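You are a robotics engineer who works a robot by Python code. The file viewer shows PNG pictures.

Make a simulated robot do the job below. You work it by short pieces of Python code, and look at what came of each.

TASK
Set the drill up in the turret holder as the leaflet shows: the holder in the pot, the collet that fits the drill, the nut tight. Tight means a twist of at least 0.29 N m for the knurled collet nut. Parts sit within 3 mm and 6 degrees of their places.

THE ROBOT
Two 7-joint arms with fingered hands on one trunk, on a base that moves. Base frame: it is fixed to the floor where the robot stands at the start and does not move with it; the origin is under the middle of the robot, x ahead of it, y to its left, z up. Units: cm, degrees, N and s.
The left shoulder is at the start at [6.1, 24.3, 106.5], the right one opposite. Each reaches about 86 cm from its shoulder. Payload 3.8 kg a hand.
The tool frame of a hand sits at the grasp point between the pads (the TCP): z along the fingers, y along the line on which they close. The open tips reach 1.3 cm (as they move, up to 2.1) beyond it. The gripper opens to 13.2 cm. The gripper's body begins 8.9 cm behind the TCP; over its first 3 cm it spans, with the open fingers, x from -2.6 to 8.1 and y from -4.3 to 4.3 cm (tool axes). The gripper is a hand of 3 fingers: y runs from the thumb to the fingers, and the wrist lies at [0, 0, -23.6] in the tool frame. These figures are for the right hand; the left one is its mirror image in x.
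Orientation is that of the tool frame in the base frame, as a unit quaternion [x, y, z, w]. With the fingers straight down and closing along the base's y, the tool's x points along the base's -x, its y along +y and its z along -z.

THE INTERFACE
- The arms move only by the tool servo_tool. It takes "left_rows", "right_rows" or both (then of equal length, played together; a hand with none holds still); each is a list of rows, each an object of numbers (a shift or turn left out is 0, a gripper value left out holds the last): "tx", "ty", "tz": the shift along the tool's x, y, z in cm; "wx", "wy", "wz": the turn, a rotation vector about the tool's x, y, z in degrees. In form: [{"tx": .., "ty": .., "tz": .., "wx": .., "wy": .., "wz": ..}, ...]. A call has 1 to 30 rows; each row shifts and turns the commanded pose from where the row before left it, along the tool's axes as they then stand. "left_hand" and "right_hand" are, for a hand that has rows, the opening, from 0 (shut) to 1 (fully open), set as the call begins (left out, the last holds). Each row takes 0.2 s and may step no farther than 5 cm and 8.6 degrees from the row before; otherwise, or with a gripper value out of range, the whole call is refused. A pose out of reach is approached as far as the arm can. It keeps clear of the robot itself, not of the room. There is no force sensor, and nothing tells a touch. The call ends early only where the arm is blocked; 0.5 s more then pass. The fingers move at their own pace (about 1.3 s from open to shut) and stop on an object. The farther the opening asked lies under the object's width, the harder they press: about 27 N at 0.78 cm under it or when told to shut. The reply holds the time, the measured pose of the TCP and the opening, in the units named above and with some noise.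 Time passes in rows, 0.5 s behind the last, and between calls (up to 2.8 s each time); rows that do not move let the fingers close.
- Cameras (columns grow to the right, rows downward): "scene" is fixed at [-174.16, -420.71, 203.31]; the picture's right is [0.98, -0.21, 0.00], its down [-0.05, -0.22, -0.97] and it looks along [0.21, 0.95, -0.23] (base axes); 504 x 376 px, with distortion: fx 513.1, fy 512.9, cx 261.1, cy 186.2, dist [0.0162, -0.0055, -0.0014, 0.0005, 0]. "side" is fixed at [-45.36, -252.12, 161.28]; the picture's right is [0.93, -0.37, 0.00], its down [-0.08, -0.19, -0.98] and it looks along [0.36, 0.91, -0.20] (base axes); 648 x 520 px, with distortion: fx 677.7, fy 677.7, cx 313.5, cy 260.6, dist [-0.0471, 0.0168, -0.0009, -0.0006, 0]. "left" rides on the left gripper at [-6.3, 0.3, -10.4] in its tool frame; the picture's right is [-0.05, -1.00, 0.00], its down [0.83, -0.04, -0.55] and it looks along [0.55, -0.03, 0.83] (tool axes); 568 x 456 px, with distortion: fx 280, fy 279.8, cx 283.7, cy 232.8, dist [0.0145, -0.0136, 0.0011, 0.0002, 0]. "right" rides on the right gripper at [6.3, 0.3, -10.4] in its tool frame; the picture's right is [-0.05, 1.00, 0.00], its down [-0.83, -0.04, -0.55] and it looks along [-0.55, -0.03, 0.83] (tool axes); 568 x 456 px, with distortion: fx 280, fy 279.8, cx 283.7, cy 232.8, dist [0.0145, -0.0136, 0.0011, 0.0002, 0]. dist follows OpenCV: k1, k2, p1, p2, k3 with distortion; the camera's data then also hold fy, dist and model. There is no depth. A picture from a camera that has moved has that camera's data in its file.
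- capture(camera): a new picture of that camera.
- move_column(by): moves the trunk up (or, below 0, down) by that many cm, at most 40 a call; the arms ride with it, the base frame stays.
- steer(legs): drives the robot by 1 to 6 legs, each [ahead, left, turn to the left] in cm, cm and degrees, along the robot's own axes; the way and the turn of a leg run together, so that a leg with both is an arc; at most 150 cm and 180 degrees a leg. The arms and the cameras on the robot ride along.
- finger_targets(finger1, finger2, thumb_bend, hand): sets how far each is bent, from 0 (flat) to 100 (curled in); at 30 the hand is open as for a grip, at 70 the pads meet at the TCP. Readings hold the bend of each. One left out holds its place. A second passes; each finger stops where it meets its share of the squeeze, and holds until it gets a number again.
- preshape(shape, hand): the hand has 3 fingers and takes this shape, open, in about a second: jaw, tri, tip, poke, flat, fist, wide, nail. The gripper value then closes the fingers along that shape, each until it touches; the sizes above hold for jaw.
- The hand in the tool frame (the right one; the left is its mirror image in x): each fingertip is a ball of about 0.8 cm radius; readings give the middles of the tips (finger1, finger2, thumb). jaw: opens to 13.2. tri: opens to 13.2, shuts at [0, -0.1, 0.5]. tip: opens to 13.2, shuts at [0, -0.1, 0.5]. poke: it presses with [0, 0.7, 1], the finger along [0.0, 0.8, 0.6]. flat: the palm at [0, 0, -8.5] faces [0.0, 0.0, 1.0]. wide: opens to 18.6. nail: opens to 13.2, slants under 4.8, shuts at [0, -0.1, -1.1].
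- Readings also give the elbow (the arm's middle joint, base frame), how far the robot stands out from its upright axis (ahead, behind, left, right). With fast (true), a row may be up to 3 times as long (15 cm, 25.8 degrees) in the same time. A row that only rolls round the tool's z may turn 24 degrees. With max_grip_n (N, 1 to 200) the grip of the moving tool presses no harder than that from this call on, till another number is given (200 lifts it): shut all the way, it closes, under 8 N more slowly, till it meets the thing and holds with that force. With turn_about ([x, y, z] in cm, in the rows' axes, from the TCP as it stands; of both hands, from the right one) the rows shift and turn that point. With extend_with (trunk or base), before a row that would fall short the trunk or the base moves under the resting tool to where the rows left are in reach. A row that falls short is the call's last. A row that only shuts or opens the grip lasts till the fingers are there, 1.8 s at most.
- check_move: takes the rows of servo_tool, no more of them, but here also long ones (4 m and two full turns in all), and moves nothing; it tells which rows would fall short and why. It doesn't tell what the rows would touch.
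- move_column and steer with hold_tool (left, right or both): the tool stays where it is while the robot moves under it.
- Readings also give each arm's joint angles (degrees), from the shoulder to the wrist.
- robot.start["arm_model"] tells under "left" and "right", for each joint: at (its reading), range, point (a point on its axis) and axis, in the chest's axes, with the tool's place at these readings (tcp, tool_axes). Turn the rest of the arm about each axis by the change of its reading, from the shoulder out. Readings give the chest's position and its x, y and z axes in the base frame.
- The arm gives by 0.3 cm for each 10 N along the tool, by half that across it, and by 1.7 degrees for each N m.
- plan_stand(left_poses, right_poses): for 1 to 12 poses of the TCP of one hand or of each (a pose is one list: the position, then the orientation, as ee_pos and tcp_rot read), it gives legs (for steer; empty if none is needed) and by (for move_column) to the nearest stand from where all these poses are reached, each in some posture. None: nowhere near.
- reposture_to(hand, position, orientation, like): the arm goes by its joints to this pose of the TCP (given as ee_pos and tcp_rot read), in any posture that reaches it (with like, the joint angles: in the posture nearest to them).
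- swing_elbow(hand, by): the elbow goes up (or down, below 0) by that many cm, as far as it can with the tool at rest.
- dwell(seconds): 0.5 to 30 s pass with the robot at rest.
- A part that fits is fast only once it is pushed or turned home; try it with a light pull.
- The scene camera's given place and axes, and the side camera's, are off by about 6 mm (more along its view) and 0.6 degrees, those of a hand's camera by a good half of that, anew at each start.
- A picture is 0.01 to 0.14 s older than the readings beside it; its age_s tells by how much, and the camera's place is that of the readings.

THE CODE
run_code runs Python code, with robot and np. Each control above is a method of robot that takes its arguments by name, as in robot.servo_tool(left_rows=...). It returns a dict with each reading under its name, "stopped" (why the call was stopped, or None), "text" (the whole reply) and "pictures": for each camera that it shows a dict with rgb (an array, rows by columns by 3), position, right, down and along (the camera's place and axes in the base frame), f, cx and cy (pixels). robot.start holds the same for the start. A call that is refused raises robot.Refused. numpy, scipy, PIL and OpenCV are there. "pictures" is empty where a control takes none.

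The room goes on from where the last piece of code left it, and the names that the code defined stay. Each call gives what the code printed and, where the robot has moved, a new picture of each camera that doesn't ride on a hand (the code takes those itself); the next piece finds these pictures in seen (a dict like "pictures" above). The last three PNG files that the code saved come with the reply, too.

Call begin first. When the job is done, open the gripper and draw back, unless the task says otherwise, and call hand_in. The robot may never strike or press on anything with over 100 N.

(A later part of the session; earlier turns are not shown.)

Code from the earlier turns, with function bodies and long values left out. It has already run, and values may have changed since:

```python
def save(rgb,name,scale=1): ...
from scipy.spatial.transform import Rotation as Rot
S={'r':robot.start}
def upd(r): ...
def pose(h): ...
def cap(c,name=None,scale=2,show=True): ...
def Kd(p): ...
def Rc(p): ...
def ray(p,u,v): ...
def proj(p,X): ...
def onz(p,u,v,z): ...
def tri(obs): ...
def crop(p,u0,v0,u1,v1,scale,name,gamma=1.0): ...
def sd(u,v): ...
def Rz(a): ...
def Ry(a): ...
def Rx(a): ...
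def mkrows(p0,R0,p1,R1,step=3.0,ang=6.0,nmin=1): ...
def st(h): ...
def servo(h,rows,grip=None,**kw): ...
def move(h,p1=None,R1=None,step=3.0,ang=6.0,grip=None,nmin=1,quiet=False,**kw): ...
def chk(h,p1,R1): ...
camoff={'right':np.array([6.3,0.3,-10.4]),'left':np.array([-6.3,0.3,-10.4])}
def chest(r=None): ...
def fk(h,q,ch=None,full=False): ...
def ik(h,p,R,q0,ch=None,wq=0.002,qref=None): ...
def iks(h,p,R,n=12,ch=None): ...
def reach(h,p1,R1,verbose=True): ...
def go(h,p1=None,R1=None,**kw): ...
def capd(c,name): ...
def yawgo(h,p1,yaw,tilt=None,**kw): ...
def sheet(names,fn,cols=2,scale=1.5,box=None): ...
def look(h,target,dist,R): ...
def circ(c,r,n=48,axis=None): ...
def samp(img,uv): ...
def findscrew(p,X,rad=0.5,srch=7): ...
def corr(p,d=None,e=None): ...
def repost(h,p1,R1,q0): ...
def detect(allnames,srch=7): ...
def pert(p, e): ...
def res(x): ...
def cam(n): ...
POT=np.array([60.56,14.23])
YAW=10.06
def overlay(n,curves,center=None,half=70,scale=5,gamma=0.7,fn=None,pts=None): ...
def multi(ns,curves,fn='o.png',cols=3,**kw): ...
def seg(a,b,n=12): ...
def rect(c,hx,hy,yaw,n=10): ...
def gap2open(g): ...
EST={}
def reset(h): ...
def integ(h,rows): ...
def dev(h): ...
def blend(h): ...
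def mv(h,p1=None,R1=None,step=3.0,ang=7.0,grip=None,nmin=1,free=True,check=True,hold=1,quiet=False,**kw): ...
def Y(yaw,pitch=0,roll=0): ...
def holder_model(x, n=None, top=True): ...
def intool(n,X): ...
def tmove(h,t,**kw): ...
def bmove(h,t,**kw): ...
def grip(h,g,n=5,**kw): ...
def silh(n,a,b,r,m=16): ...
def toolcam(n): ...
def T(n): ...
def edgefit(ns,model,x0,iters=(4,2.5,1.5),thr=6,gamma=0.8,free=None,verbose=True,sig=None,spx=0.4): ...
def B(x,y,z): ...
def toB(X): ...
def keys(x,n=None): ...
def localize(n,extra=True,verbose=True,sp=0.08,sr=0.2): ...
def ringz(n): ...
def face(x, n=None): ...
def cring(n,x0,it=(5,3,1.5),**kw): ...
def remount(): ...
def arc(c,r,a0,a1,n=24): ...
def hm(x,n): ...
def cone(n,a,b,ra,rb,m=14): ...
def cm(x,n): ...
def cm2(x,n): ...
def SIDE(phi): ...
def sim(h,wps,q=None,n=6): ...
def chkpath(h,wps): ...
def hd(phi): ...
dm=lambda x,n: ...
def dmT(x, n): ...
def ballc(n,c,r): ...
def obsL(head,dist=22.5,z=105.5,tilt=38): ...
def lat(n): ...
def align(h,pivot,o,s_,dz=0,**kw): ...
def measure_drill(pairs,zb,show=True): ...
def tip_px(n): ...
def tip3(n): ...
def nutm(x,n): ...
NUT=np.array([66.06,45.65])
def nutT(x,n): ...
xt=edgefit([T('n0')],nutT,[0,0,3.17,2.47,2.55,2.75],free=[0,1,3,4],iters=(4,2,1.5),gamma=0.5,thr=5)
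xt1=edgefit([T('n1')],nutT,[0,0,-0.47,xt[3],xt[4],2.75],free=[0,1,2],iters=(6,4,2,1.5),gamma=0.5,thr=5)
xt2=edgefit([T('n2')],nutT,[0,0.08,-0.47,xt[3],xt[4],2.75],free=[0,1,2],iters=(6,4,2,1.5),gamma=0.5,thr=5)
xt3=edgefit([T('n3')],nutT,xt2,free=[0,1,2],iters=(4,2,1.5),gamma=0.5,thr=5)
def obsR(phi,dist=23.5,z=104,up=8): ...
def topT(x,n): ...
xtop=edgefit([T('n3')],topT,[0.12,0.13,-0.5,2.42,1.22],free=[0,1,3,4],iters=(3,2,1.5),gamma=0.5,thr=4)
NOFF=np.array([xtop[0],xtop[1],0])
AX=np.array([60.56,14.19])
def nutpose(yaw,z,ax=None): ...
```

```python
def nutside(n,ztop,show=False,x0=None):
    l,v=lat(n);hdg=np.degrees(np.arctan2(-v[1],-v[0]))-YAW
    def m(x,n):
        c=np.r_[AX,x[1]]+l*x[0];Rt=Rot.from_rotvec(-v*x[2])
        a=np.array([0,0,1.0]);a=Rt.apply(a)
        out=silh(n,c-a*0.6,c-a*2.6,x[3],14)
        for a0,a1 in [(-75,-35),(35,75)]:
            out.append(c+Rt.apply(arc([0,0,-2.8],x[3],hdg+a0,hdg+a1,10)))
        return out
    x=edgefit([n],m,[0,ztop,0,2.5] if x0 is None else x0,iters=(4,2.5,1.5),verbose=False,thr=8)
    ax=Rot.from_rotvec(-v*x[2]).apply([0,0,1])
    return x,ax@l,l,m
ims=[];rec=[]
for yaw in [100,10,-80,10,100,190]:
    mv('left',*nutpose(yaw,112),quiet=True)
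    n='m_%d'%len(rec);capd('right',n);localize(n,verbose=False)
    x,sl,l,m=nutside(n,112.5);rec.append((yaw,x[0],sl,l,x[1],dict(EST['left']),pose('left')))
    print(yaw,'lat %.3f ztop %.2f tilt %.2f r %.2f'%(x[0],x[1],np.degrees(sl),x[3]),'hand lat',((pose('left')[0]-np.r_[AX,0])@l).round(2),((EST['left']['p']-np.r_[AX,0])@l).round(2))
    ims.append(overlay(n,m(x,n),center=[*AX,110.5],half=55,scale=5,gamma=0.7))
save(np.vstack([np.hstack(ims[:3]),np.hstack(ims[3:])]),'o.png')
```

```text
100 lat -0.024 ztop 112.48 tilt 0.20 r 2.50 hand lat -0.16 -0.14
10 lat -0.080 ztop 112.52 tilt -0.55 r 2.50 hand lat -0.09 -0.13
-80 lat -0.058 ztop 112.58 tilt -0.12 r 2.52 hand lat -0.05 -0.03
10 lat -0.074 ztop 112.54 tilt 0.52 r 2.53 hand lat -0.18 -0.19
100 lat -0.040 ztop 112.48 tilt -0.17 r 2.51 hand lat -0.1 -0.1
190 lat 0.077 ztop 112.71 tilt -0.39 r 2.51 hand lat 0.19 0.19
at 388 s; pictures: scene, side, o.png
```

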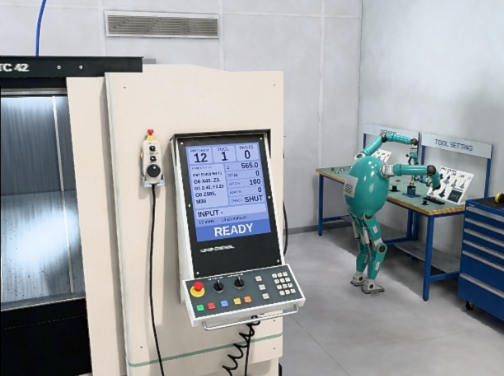

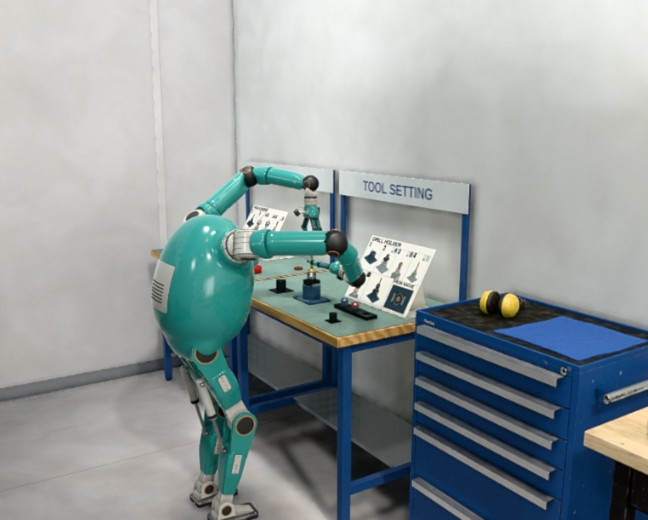

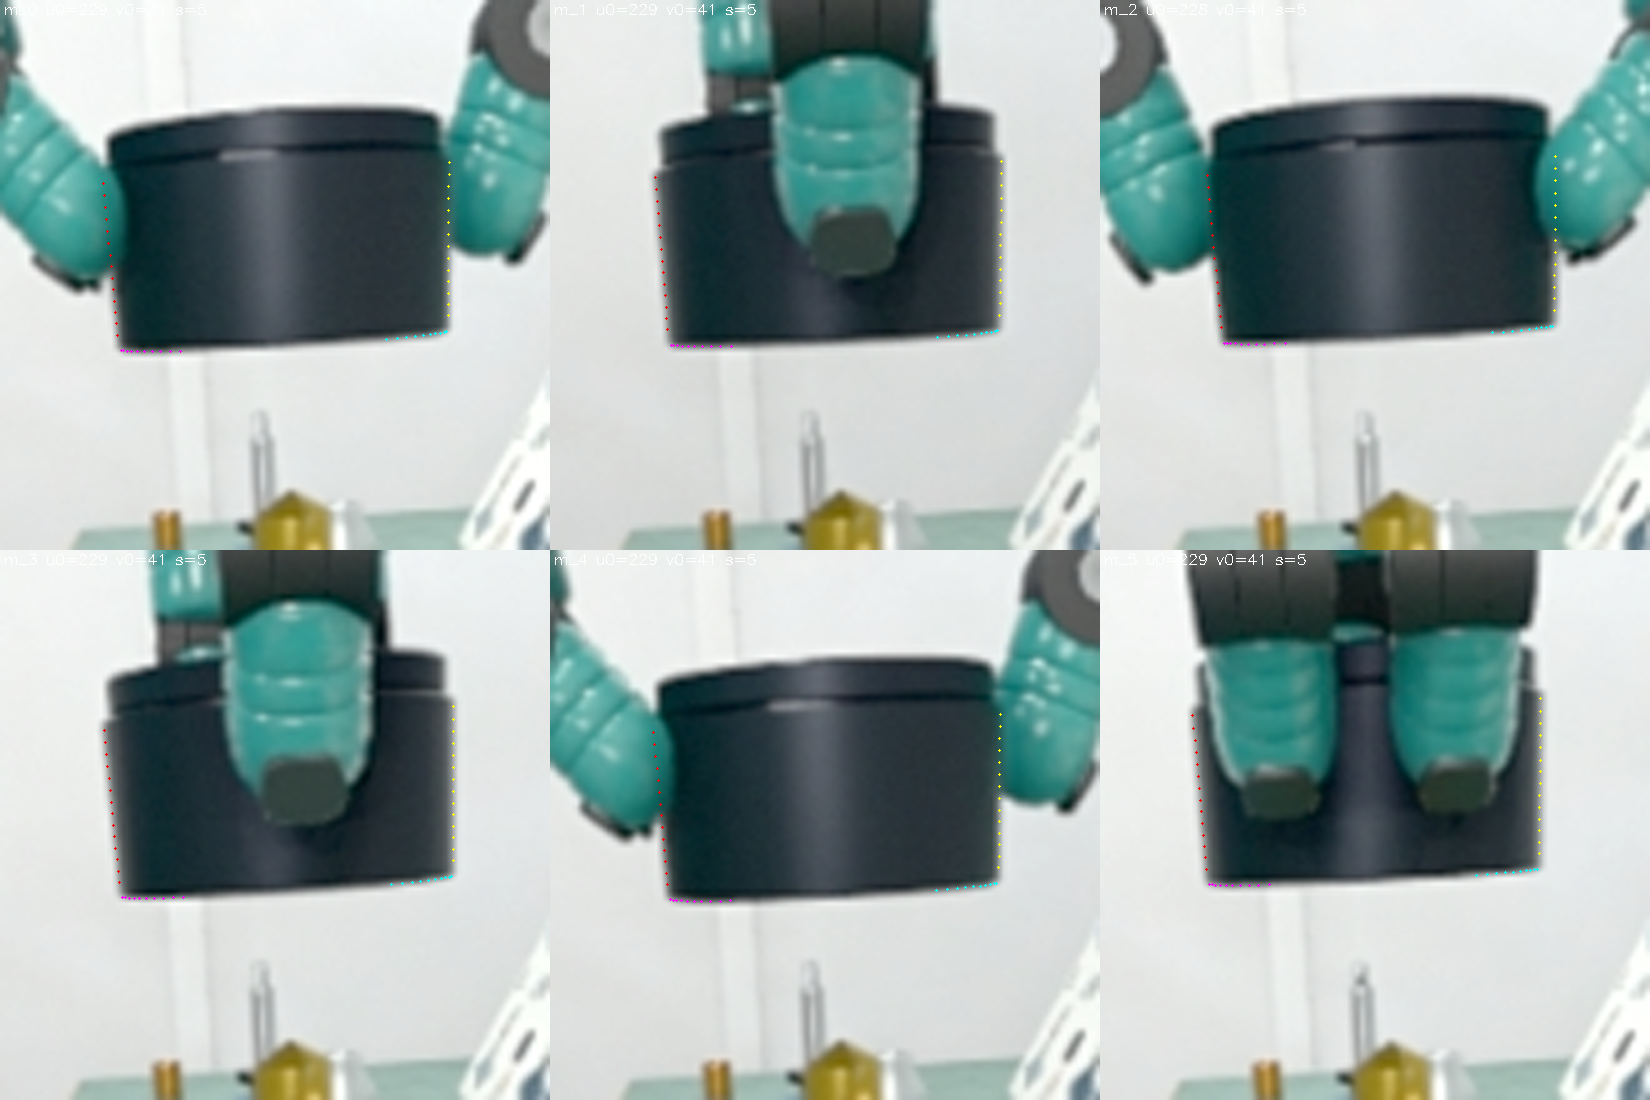

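```python
NOFF=np.array([0.10,0.07,0])
mv('left',*nutpose(190,109),step=0.6)
mv('left',*nutpose(190,107.6),step=0.4)
capd('left','n5')
mv('left',*nutpose(190,106),step=0.4)
capd('left','n6');capd('right','m1');localize('m1')
save(np.hstack([overlay(T('n5'),[],center=[0,0,-0.5],half=80,scale=3.5,gamma=0.6),overlay(T('n6'),[],center=[0,0,-0.5],half=80,scale=3.5,gamma=0.6),overlay('m1',[],center=[*AX,103],half=80,scale=3.5,gamma=0.6)]),'o.png')
```

```text
left pos [ 60.39  14.16 108.74] ypr [-170.02    0.11    0.01] dev [-0.06 -0.08 -0.26] [ 0.01 -0.11 -0.02] gap 4.48 j7 152.3 
left pos [ 60.36  14.28 107.56] ypr [-170.02    0.11    0.01] dev [-0.09  0.04 -0.04] [ 0.01 -0.11 -0.02] gap 4.48 j7 152.7 
left pos [ 60.4   14.22 105.97] ypr [-170.02    0.      0.  ] dev [-0.05 -0.02 -0.03] [ 0.   -0.   -0.02] gap 4.48 j7 153.4 
m1 screws [0, 3] e [ 0.01 -0.1  -0.06 -0.27  0.01 -0.05] res [-0.05 -0.    0.05  0.09]
at 394 s; pictures: scene, side, o.png
```

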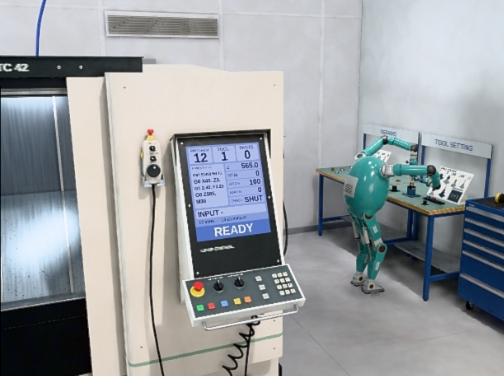

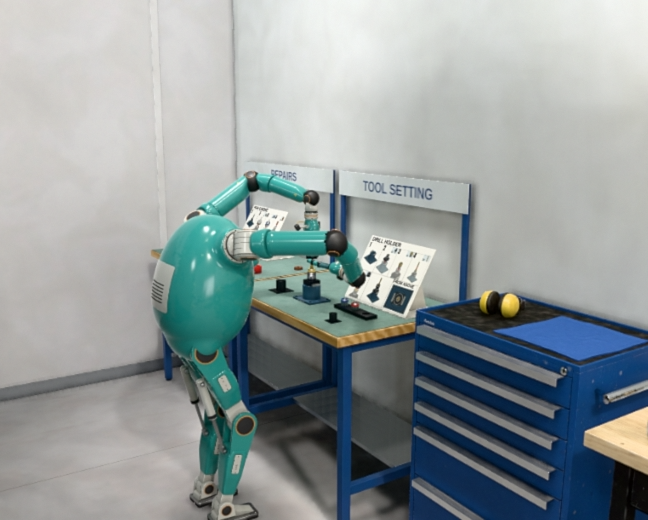

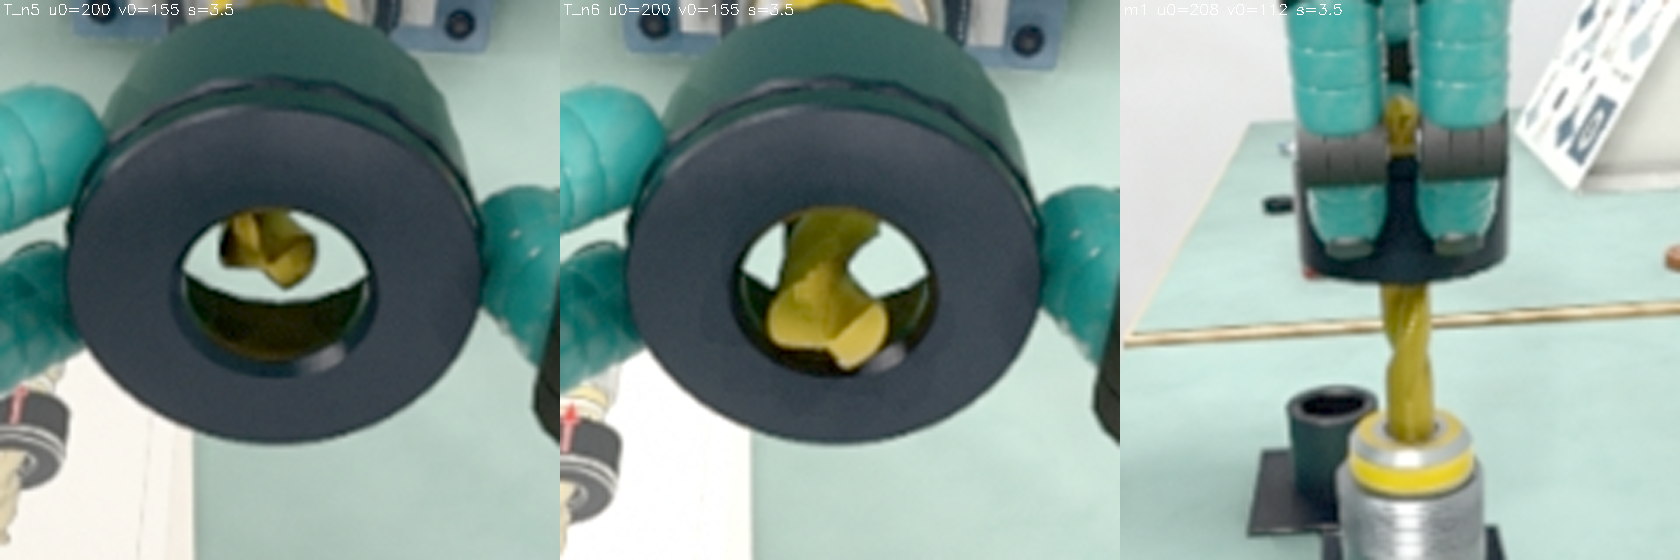

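```python
print(obsR(98,z=103.0,up=6)[0])
mv('right',*obsR(98,z=103.0,up=6),step=1.5)
mv('left',*nutpose(190,101.7),step=0.6)
def nutcheck(tag,ztop):
    capd('left','n'+tag);capd('right','m'+tag);localize('m'+tag);localize('n'+tag)
    n='m'+tag
    x,sl,l,m=nutside(n,ztop)
    xh_=edgefit([n],lambda x,n:silh(n,np.r_[AX,96.6]+l*x[0],np.r_[AX,95.0]+l*x[0],x[1],14),[0,2.0],iters=(2,1.5),verbose=False)
    print('side: nut lat %.3f ztop %.2f tilt %.2f r %.2f holder lat %.3f r %.2f'%(x[0],x[1],np.degrees(sl),x[3],xh_[0],xh_[1]),'l',l)
    return x,l,m,xh_
x,l,m,xh_=nutcheck('7',102.2)
l2,v2=lat('n7')
xq=edgefit(['n7'],lambda x,n:[circ(np.r_[AX,x[2]]+l2*x[0]+v2*x[1],x[3],48)],[0,0,102.2,2.44],free=[0,1,3],iters=(3,2,1.5),gamma=0.5,thr=4)
xdl=edgefit(['n7'],lambda x,n:silh(n,np.r_[AX,103.3]+l2*x[0],np.r_[AX,106.8]+l2*x[0],x[1],40),[0,0.62],iters=(4,2,1.5));print('l2',l2)
save(np.hstack([overlay('m7',m(x,'m7')+silh('m7',np.r_[AX,96.6]+l*xh_[0],np.r_[AX,95.0]+l*xh_[0],xh_[1],14),center=[*AX,99.5],half=70,scale=6,gamma=0.6),overlay('n7',[circ(np.r_[AX,xq[2]]+l2*xq[0]+v2*xq[1],xq[3],48)]+silh('n7',np.r_[AX,103.3]+l2*xdl[0],np.r_[AX,106.8]+l2*xdl[0],xdl[1],20),center=[*AX,101.5],half=140,scale=3,gamma=0.6)]),'o.png')
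```

```text
[62.    1.81 97.82]
right pos [61.93  1.86 97.92] ypr [ 97.8   83.97 179.82] dev [-0.07  0.05  0.1 ] [ 0.03 -0.01 -0.02] gap 13.19 j7 125.7 
left pos [ 60.49  14.08 101.53] ypr [-170.02    0.11    0.01] dev [ 0.04 -0.16 -0.17] [ 0.01 -0.11 -0.02] gap 4.48 j7 154.8 
m7 screws [0, 3] e [ 0.08 -0.05 -0.02 -0.08 -0.05 -0.12] res [-0.04 -0.04  0.1   0.07]
n7 screws [0, 1, 2, 3] e [-0.04  0.08  0.05  0.09 -0.09  0.01] res [ 0.26 -0.16 -0.12 -0.06  0.12 -0.03 -0.21  0.32]
side: nut lat -0.050 ztop 102.24 tilt -0.90 r 2.50 holder lat 0.035 r 1.99 l [-0.99 -0.13  0.  ]
fit [  0.    -0.02 102.2    2.53] n 32 med 0.31
fit [-0.03  0.64] n 61 med 0.27
l2 [-0.18  0.98  0.  ]
at 398 s; pictures: scene, side, o.png
```

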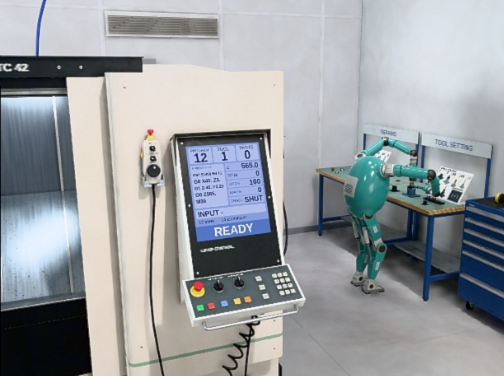

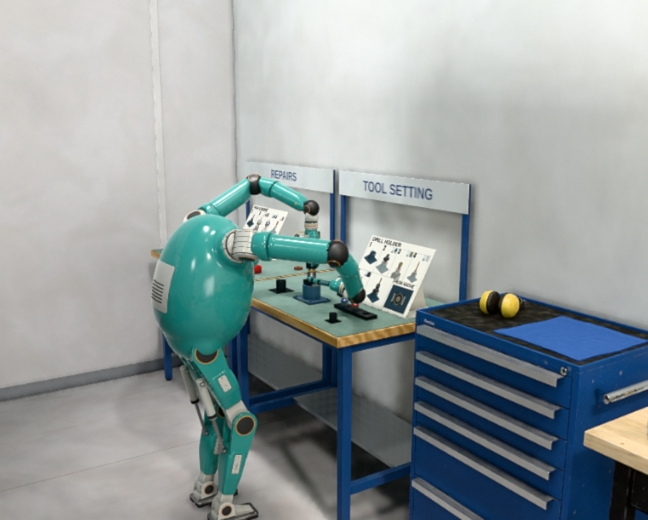

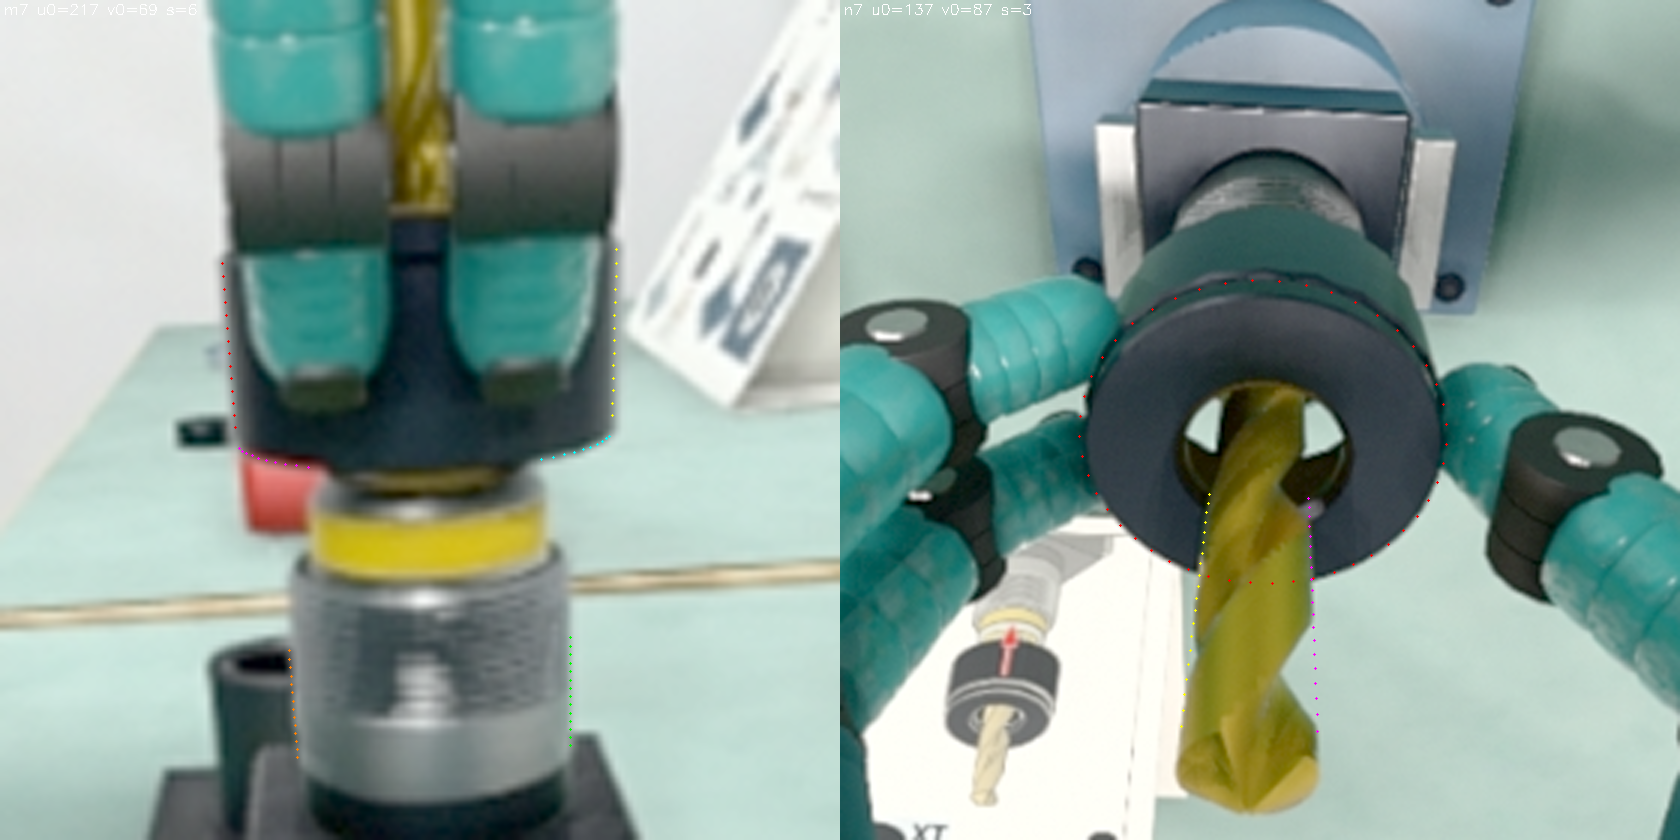

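```python
bmove('left',l*0.05-l2*0.02,free=False)
AXE=EST['left']['p']+EST['left']['R'].apply(NOFF);print(AXE)
def nutz():
    capd('right','tmp');localize('tmp',verbose=False)
    x,sl,l,m=nutside('tmp',pose('left')[0][2]+0.55);return x,sl
for dz in [0.8,0.4,0.2,0.2,0.2,0.2,0.2,0.2,0.2]:
    bmove('left',[0,0,-dz],step=0.2,free=False,check=False)
    x,sl=nutz();print('    cmd z %.2f nut top %.2f lat %.2f tilt %.2f'%(EST['left']['p'][2],x[1],x[0],np.degrees(sl)))
    if dev('left')[0][2]>0.2: print('resistance');break
capd('left','n8');capd('right','m8');localize('m8');localize('n8')
save(np.hstack([overlay('m8',[],center=[*AX,99],half=70,scale=6,gamma=0.6),overlay('n8',[],center=[*AX,101.5],half=140,scale=3,gamma=0.6)]),'o.png')
```

```text
left pos [ 60.51  14.07 101.57] ypr [-170.02    0.11    0.01] dev [ 0.09 -0.09 -0.08] [ 0.01 -0.09 -0.01] gap 4.48 j7 154.8 
[ 60.53  14.11 101.65]
left pos [ 60.46  14.14 100.91] ypr [-170.02    0.1     0.12] dev [ 0.04 -0.02  0.06] [-0.11 -0.1  -0.01] gap 4.48 j7 155.2 
    cmd z 100.85 nut top 101.43 lat -0.00 tilt 0.19
left pos [ 60.48  14.22 100.57] ypr [-170.02    0.11    0.01] dev [0.06 0.06 0.12] [ 0.01 -0.09 -0.01] gap 4.48 j7 155.4 
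    cmd z 100.45 nut top 101.06 lat 0.00 tilt -0.48
left pos [ 60.44  14.3  100.3 ] ypr [-170.02    0.11    0.01] dev [0.02 0.14 0.05] [ 0.01 -0.09 -0.01] gap 4.48 j7 155.4 
    cmd z 100.25 nut top 100.88 lat -0.01 tilt -0.47
left pos [ 60.47  14.21 100.  ] ypr [-170.02    0.11    0.01] dev [ 0.05  0.05 -0.05] [ 0.01 -0.09 -0.01] gap 4.48 j7 155.5 
    cmd z 100.05 nut top 100.70 lat -0.03 tilt -0.38
left pos [60.45 14.2  99.91] ypr [-170.02    0.11    0.01] dev [0.03 0.04 0.06] [ 0.01 -0.09 -0.01] gap 4.48 j7 155.6 
    cmd z 99.85 nut top 100.45 lat -0.05 tilt -0.58
left pos [60.39 14.16 99.79] ypr [-170.02    0.1     0.12] dev [-0.03 -0.    0.14] [-0.11 -0.1  -0.01] gap 4.48 j7 155.6 
    cmd z 99.65 nut top 100.27 lat -0.06 tilt -0.50
left pos [60.31 14.13 99.59] ypr [-170.02    0.1     0.12] dev [-0.11 -0.03  0.14] [-0.11 -0.1  -0.01] gap 4.47 j7 155.8 
    cmd z 99.45 nut top 100.05 lat 0.02 tilt -0.06
left pos [60.32 14.13 99.55] ypr [-170.13   -0.01    0.11] dev [-0.1  -0.03  0.3 ] [-0.12  0.01 -0.13] gap 4.47 j7 155.7 
    cmd z 99.25 nut top 100.04 lat 0.01 tilt -0.10
resistance
m8 screws [0, 3] e [ 0.06 -0.05 -0.01 -0.07 -0.08 -0.06] res [-0.05  0.01  0.09  0.02]
n8 screws [0, 1, 2] e [-0.02 -0.02 -0.03 -0.01  0.05 -0.24] res [ 0.1   0.04  0.16 -0.12 -0.35  0.07]
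at 410 s; pictures: scene, side, o.png
```

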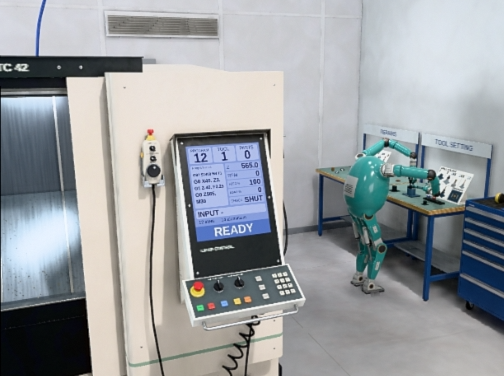

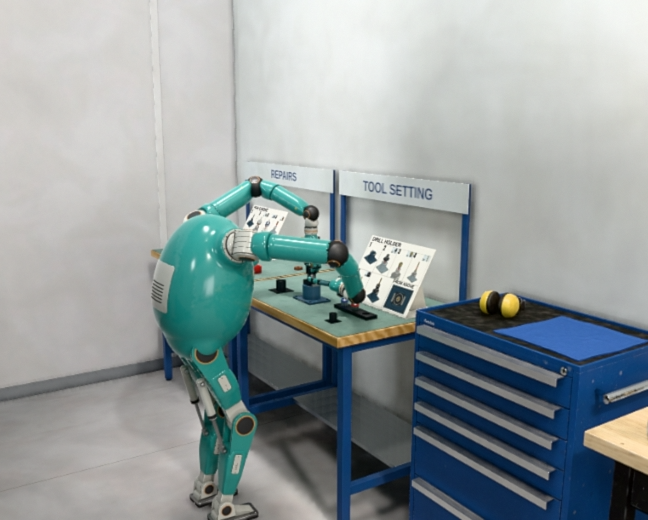

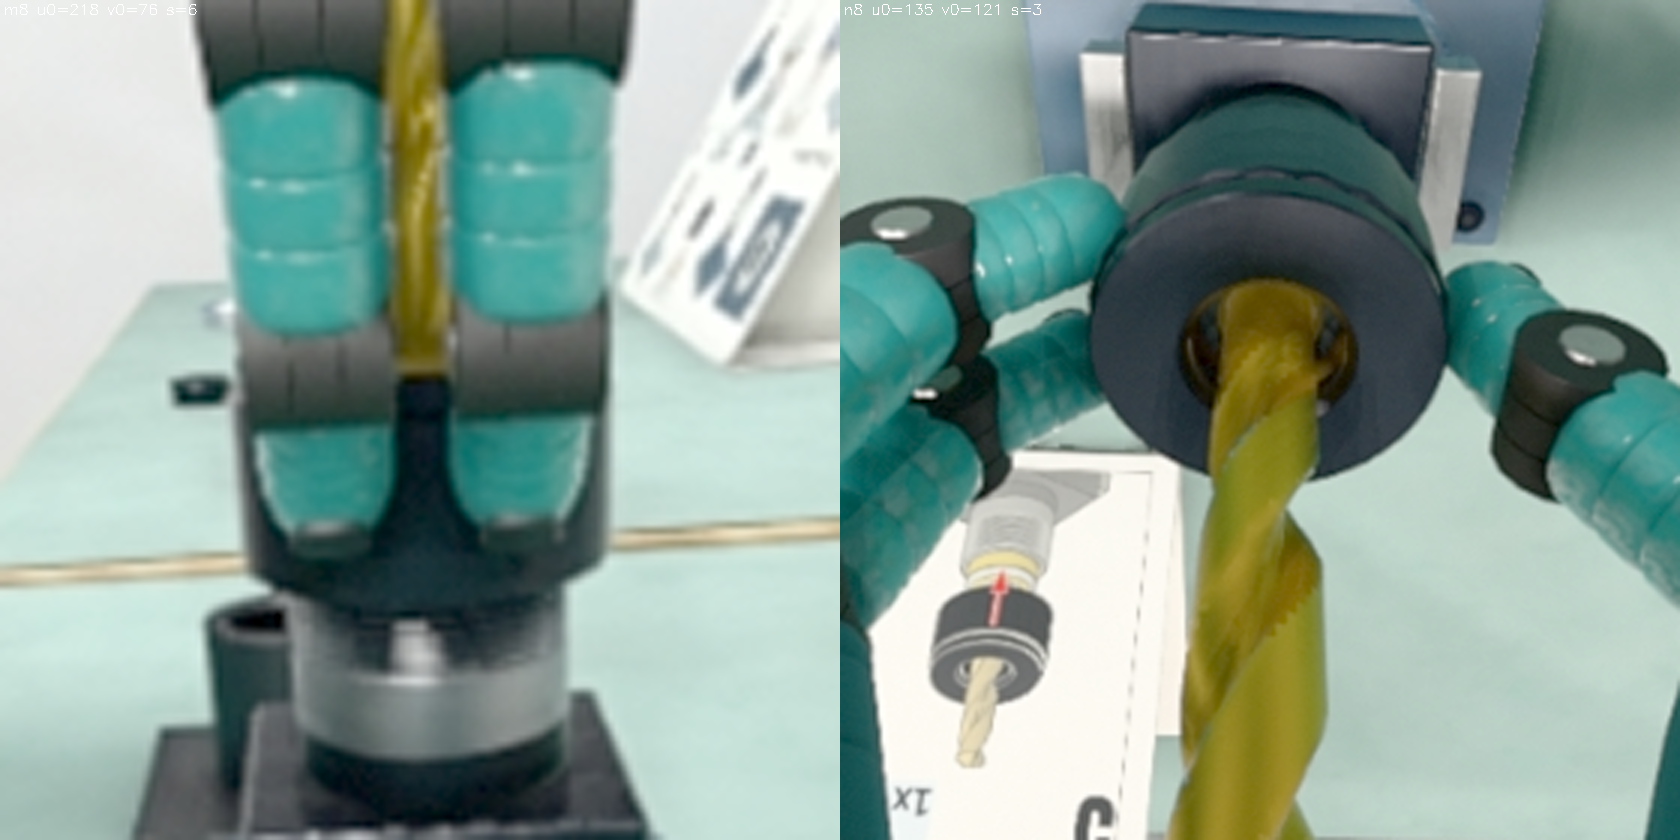

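```python
AXE=np.array([60.53,14.14])
CUR={'yaw':190.0,'z':EST['left']['p'][2]}
def turn(dyaw,dz=0,step=5.0,hold=1,grip_=None,**kw):
    e=EST['left'];n=max(1,int(np.ceil(abs(dyaw)/step)));rows=[];p0,R0=e['p'],e['R']
    for i in range(1,n+1):
        p1,R1=nutpose(CUR['yaw']+dyaw*i/n,CUR['z']+dz*i/n,AXE)
        rows+=mkrows(p0,R0,p1,R1,4.5,8.5);p0,R0=p1,R1
    rows+=[{}]*hold
    r=servo('left',rows,grip_,**kw);integ('left',rows);CUR['yaw']+=dyaw;CUR['z']+=dz
    if r['stopped']: raise RuntimeError(r['stopped'])
    return r
def report(side=True):
    dp,dr=dev('left');r=S['r'];q=np.array(r['left_joint angles'])
    Pf,Rf=fk('left',q);dj=np.degrees((Rot.from_matrix(Rf)*EST['left']['R'].inv()).as_rotvec())
    s_='yaw %.0f z %.2f dev %s rot %s fkrot %.2f j7 %.1f gap %.2f'%(CUR['yaw'],CUR['z'],dp,dr,dj[2],q[6],r['left_finger_gap'])
    if side:
        x,sl=nutz();s_+=' | nut top %.2f lat %.2f tilt %.1f'%(x[1],x[0],np.degrees(sl))
    print(s_);return dp,dr
report()
for i in range(6):
    turn(-30,-0.012);dp,dr=report()
    if dr[2]>0.9: print('twist');break
capd('left','n9');capd('right','m9');localize('m9');localize('n9')
save(np.hstack([overlay('m9',[],center=[*AX,99],half=70,scale=6,gamma=0.6),overlay('n9',[],center=[*AX,101.5],half=140,scale=3,gamma=0.6)]),'o.png')
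```

```text
yaw 190 z 99.25 dev [-0.1  -0.02  0.3 ] rot [-0.12  0.01 -0.13] fkrot -0.16 j7 155.7 gap 4.47 | nut top 100.07 lat -0.01 tilt -0.4
yaw 160 z 99.23 dev [-0.06 -0.07  0.15] rot [-0.11  0.02 -0.15] fkrot -0.12 j7 127.3 gap 4.47 | nut top 100.06 lat -0.02 tilt -0.7
yaw 130 z 99.22 dev [0.   0.04 0.21] rot [-0.15 -0.06 -0.05] fkrot -0.09 j7 98.8 gap 4.48 | nut top 100.06 lat 0.02 tilt -0.7
yaw 100 z 99.21 dev [0.09 0.01 0.17] rot [-0.18  0.15 -0.02] fkrot -0.13 j7 69.8 gap 4.51 | nut top 100.05 lat -0.03 tilt -0.4
yaw 70 z 99.20 dev [ 0.11 -0.03  0.26] rot [-0.04  0.25 -0.2 ] fkrot -0.27 j7 40.3 gap 4.52 | nut top 100.03 lat 0.00 tilt -0.3
yaw 40 z 99.19 dev [ 0.12 -0.14  0.16] rot [ 0.14  0.29 -0.23] fkrot -0.32 j7 11.1 gap 4.52 | nut top 100.00 lat -0.00 tilt -0.8
yaw 10 z 99.17 dev [ 0.11 -0.11  0.26] rot [ 0.1   0.12 -0.13] fkrot -0.19 j7 -18.1 gap 4.52 | nut top 100.00 lat 0.01 tilt -0.4
m9 screws [0, 3] e [ 0.03 -0.08 -0.14 -0.21 -0.07  0.  ] res [ 0.1   0.09 -0.08  0.05]
n9 screws [0, 2, 3] e [-0.07 -0.02 -0.1   0.03  0.03 -0.21] res [-0.3  -0.16  0.1   0.07  0.15  0.06]
at 423 s; pictures: scene, side, o.png
```

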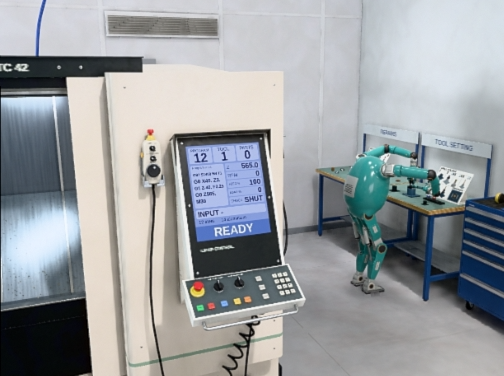

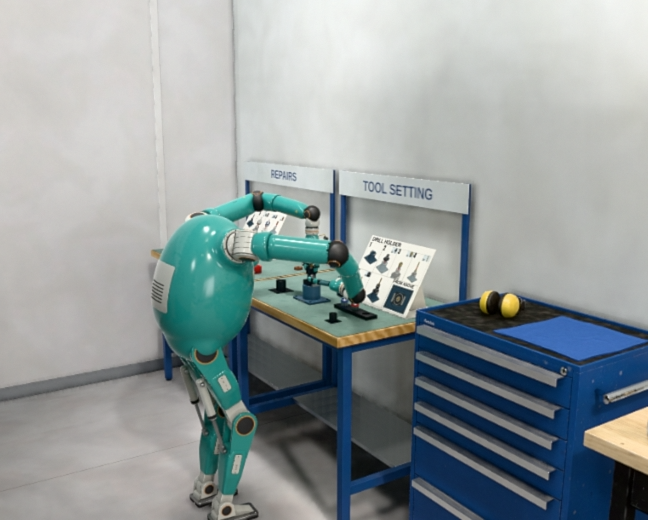

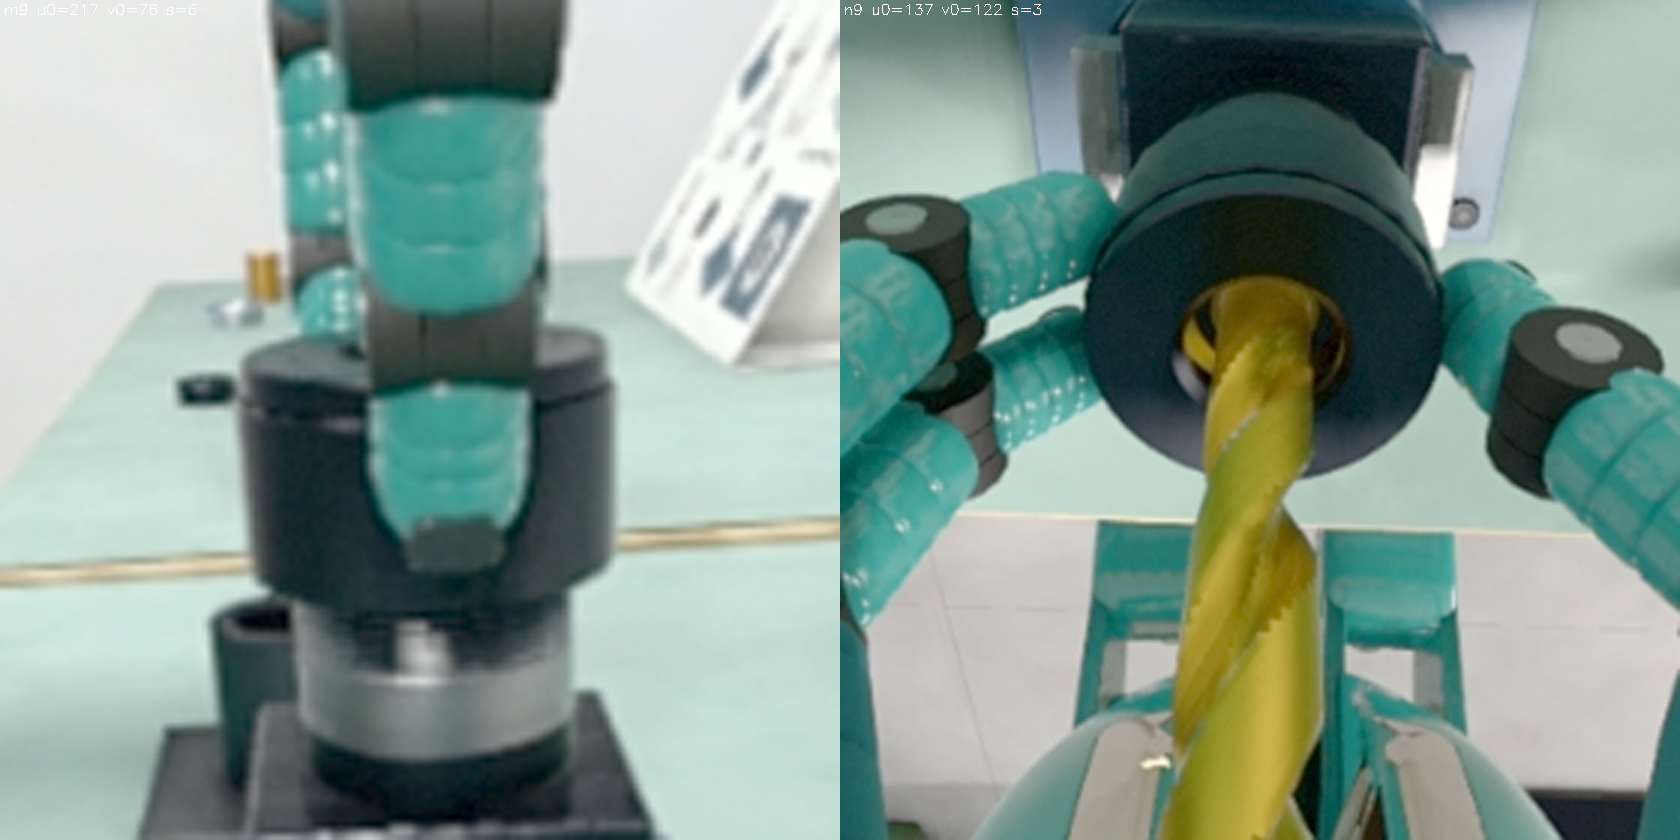

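```python
for i in range(5):
    turn(-28,-0.012);dp,dr=report()
    if dr[2]>0.7: print('twist');break
capd('left','n10');capd('right','m10');localize('m10');localize('n10')
save(np.hstack([overlay('m10',[],center=[*AX,99],half=70,scale=6,gamma=0.6),overlay('n10',[],center=[*AX,101.5],half=140,scale=3,gamma=0.6)]),'o.png')
```

```text
yaw -18 z 99.16 dev [ 0.1  -0.03  0.25] rot [ 0.23 -0.04 -0.3 ] fkrot -0.12 j7 -45.1 gap 4.48 | nut top 100.00 lat 0.01 tilt 0.1
yaw -46 z 99.15 dev [-0.06 -0.05  0.25] rot [-0.06  0.15 -0.05] fkrot -0.08 j7 -72.8 gap 4.51 | nut top 99.98 lat -0.01 tilt -0.1
yaw -74 z 99.14 dev [-0.07 -0.1   0.22] rot [-0.    0.   -0.22] fkrot -0.29 j7 -100.5 gap 4.51 | nut top 99.88 lat -0.00 tilt -2.7
yaw -102 z 99.13 dev [-0.03 -0.1   0.32] rot [-0.25 -0.06 -0.25] fkrot -0.25 j7 -127.9 gap 4.51 | nut top 99.96 lat -0.01 tilt -0.2
yaw -130 z 99.11 dev [-0.01 -0.07  0.22] rot [-0.16 -0.2  -0.31] fkrot -0.27 j7 -155.9 gap 4.51 | nut top 99.94 lat -0.02 tilt -0.4
m10 screws [0, 3] e [ 0.04 -0.09 -0.13 -0.22 -0.06 -0.03] res [ 0.08  0.06 -0.05  0.07]
n10 screws [0, 1, 3] e [-0.02  0.05  0.01  0.08  0.06 -0.02] res [-0.05 -0.35 -0.21  0.21  0.29  0.24]
at 435 s; pictures: scene, side, o.png
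```

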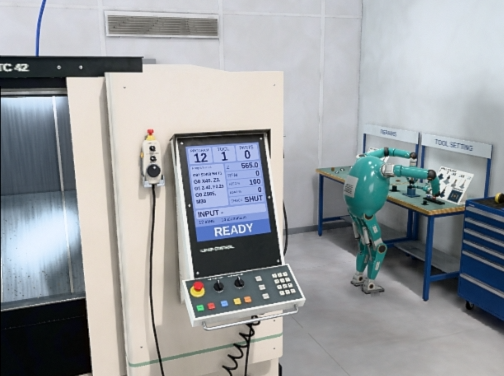

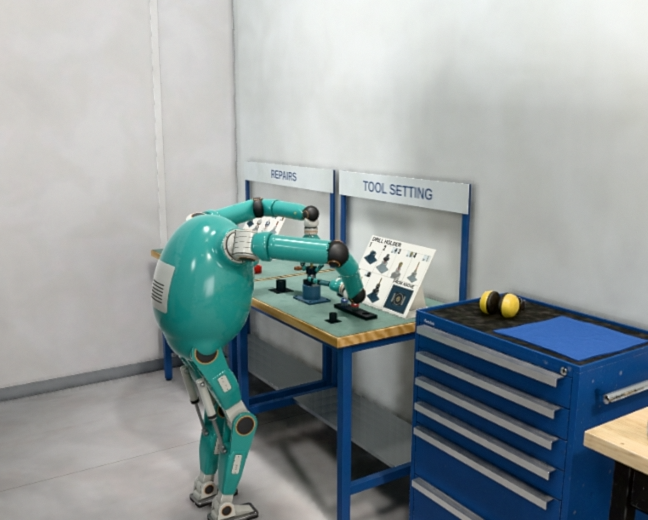

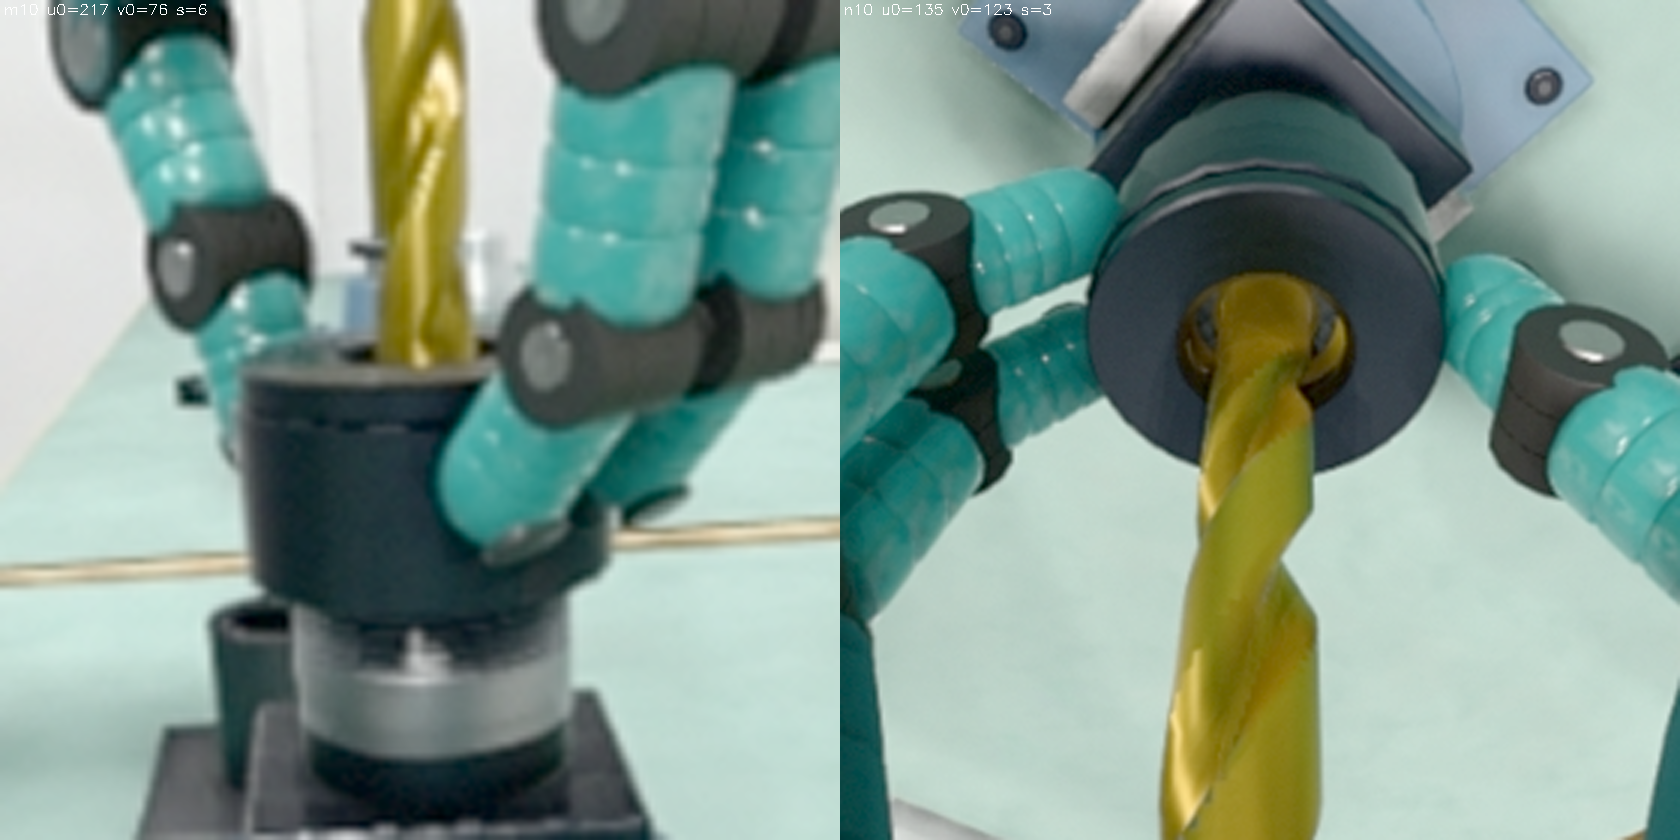

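```python
def rewind(dz_up=0.15,to=190):
    turn(0,dz_up)
    grip('left',gap2open(5.6),2);grip('left',gap2open(7.0),2)
    turn(to-CUR['yaw'],0,step=8)
    report()
    grip('left',gap2open(5.6),2);grip('left',0,6,max_grip_n=15)
def stroke(end=-130,stepdeg=20,lim=0.55):
    while CUR['yaw']>end+0.1:
        dy=min(stepdeg,CUR['yaw']-end)
        turn(-dy,-0.15*dy/360);dp,dr=report()
        if dr[2]>lim: print('twist');return True
    return False
rewind(0.2)
turn(0,-0.08)
tight=stroke()
capd('left','n11');capd('right','m11');localize('m11');localize('n11')
save(np.hstack([overlay('m11',[],center=[*AX,99],half=70,scale=6,gamma=0.6),overlay('n11',[],center=[*AX,101.5],half=140,scale=3,gamma=0.6)]),'o.png')
```

```text
left gap 5.51 tips [[-1.18, 3.46, 0.47], [1.13, 3.55, 0.49], [-0.07, -3.74, 0.39]] bend [53.0, 53.0, 53.0] dev [-0.07 -0.04  0.23] [ 0.   0.  -0.2]
left gap 6.96 tips [[-1.17, 4.26, 0.47], [1.23, 4.29, 0.51], [0.05, -4.4, 0.41]] bend [49.0, 49.0, 49.0] dev [-0.06 -0.04  0.22] [ 0.   0.  -0.2]
yaw 190 z 99.31 dev [-0.16  0.08  0.22] rot [-0.14  0.33 -0.24] fkrot -0.17 j7 155.6 gap 6.96 | nut top 99.96 lat 0.01 tilt -0.2
left gap 5.61 tips [[-1.24, 3.57, 0.51], [1.22, 3.58, 0.47], [-0.02, -3.69, 0.42]] bend [53.0, 53.0, 53.0] dev [-0.14  0.09  0.23] [-0.13  0.22 -0.36]
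left gap 4.5 tips [[-1.27, 3.02, 0.5], [1.18, 3.09, 0.44], [0.01, -3.03, 0.41]] bend [57.0, 56.0, 57.0] dev [-0.17  0.09  0.19] [-0.14  0.33 -0.36]
yaw 170 z 99.23 dev [-0.18  0.06  0.28] rot [-0.08  0.35 -0.33] fkrot -0.33 j7 136.7 gap 4.47 | nut top 99.92 lat -0.03 tilt -0.3
yaw 150 z 99.22 dev [-0.03  0.07  0.14] rot [-0.05  0.25 -0.27] fkrot -0.29 j7 117.7 gap 4.49 | nut top 99.93 lat -0.01 tilt -0.3
yaw 130 z 99.21 dev [-0.01  0.02  0.2 ] rot [ 0.15  0.31 -0.31] fkrot -0.17 j7 98.7 gap 4.49 | nut top 99.91 lat -0.02 tilt -0.3
yaw 110 z 99.20 dev [0.07 0.15 0.14] rot [ 0.16  0.03 -0.37] fkrot -0.23 j7 79.3 gap 4.48 | nut top 99.91 lat -0.02 tilt -0.2
yaw 90 z 99.19 dev [0.2 0.  0.2] rot [ 0.16  0.16 -0.32] fkrot -0.28 j7 59.9 gap 4.48 | nut top 99.92 lat -0.02 tilt -0.4
yaw 70 z 99.18 dev [0.24 0.08 0.14] rot [ 0.09  0.07 -0.52] fkrot -0.43 j7 40.3 gap 4.48 | nut top 99.90 lat 0.01 tilt 0.0
yaw 50 z 99.18 dev [ 0.16 -0.04  0.23] rot [ 0.05 -0.1  -0.35] fkrot -0.29 j7 21.1 gap 4.48 | nut top 99.90 lat -0.03 tilt -0.6
yaw 30 z 99.17 dev [ 0.02 -0.09  0.3 ] rot [ 0.16  0.28 -0.34] fkrot -0.44 j7 1.3 gap 4.48 | nut top 99.92 lat -0.02 tilt -0.7
yaw 10 z 99.16 dev [ 0.13 -0.05  0.18] rot [ 0.08  0.35 -0.36] fkrot -0.54 j7 -18.3 gap 4.48 | nut top 99.88 lat 0.02 tilt -0.2
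yaw -10 z 99.15 dev [ 0.01 -0.    0.18] rot [-0.13 -0.22 -0.33] fkrot -0.32 j7 -37.4 gap 4.48 | nut top 99.86 lat 0.02 tilt -0.2
yaw -30 z 99.14 dev [-0.01 -0.22  0.3 ] rot [-0.05  0.25 -0.38] fkrot -0.34 j7 -57.4 gap 4.48 | nut top 99.83 lat 0.05 tilt 0.0
yaw -50 z 99.13 dev [-0.03 -0.18  0.25] rot [-0.21  0.1  -0.31] fkrot -0.37 j7 -76.8 gap 4.48 | nut top 99.84 lat 0.06 tilt 0.0
yaw -70 z 99.13 dev [ 0.04 -0.23  0.22] rot [-0.06  0.32 -0.3 ] fkrot -0.33 j7 -96.7 gap 4.48 | nut top 99.77 lat 0.14 tilt 1.7
yaw -90 z 99.12 dev [-0.1  -0.23  0.27] rot [-0.24  0.41 -0.16] fkrot -0.10 j7 -116.3 gap 4.48 | nut top 99.82 lat 0.08 tilt -0.3
yaw -110 z 99.11 dev [-0.14 -0.09  0.21] rot [-0.1   0.35 -0.2 ] fkrot -0.13 j7 -136.1 gap 4.48 | nut top 99.76 lat 0.13 tilt 1.6
yaw -130 z 99.10 dev [-0.28 -0.05  0.32] rot [-0.04  0.36 -0.35] fkrot -0.25 j7 -155.9 gap 4.48 | nut top 99.81 lat 0.04 tilt -1.1
m11 screws [0, 3] e [ 0.14 -0.12 -0.15 -0.28 -0.1  -0.21] res [ 0.08 -0.03  0.03  0.19]
n11 screws [0, 1, 3] e [-0.03  0.07  0.05  0.06 -0.02 -0.13] res [ 0.18 -0.27 -0.19  0.09  0.03  0.28]
at 479 s; pictures: scene, side, o.png
```

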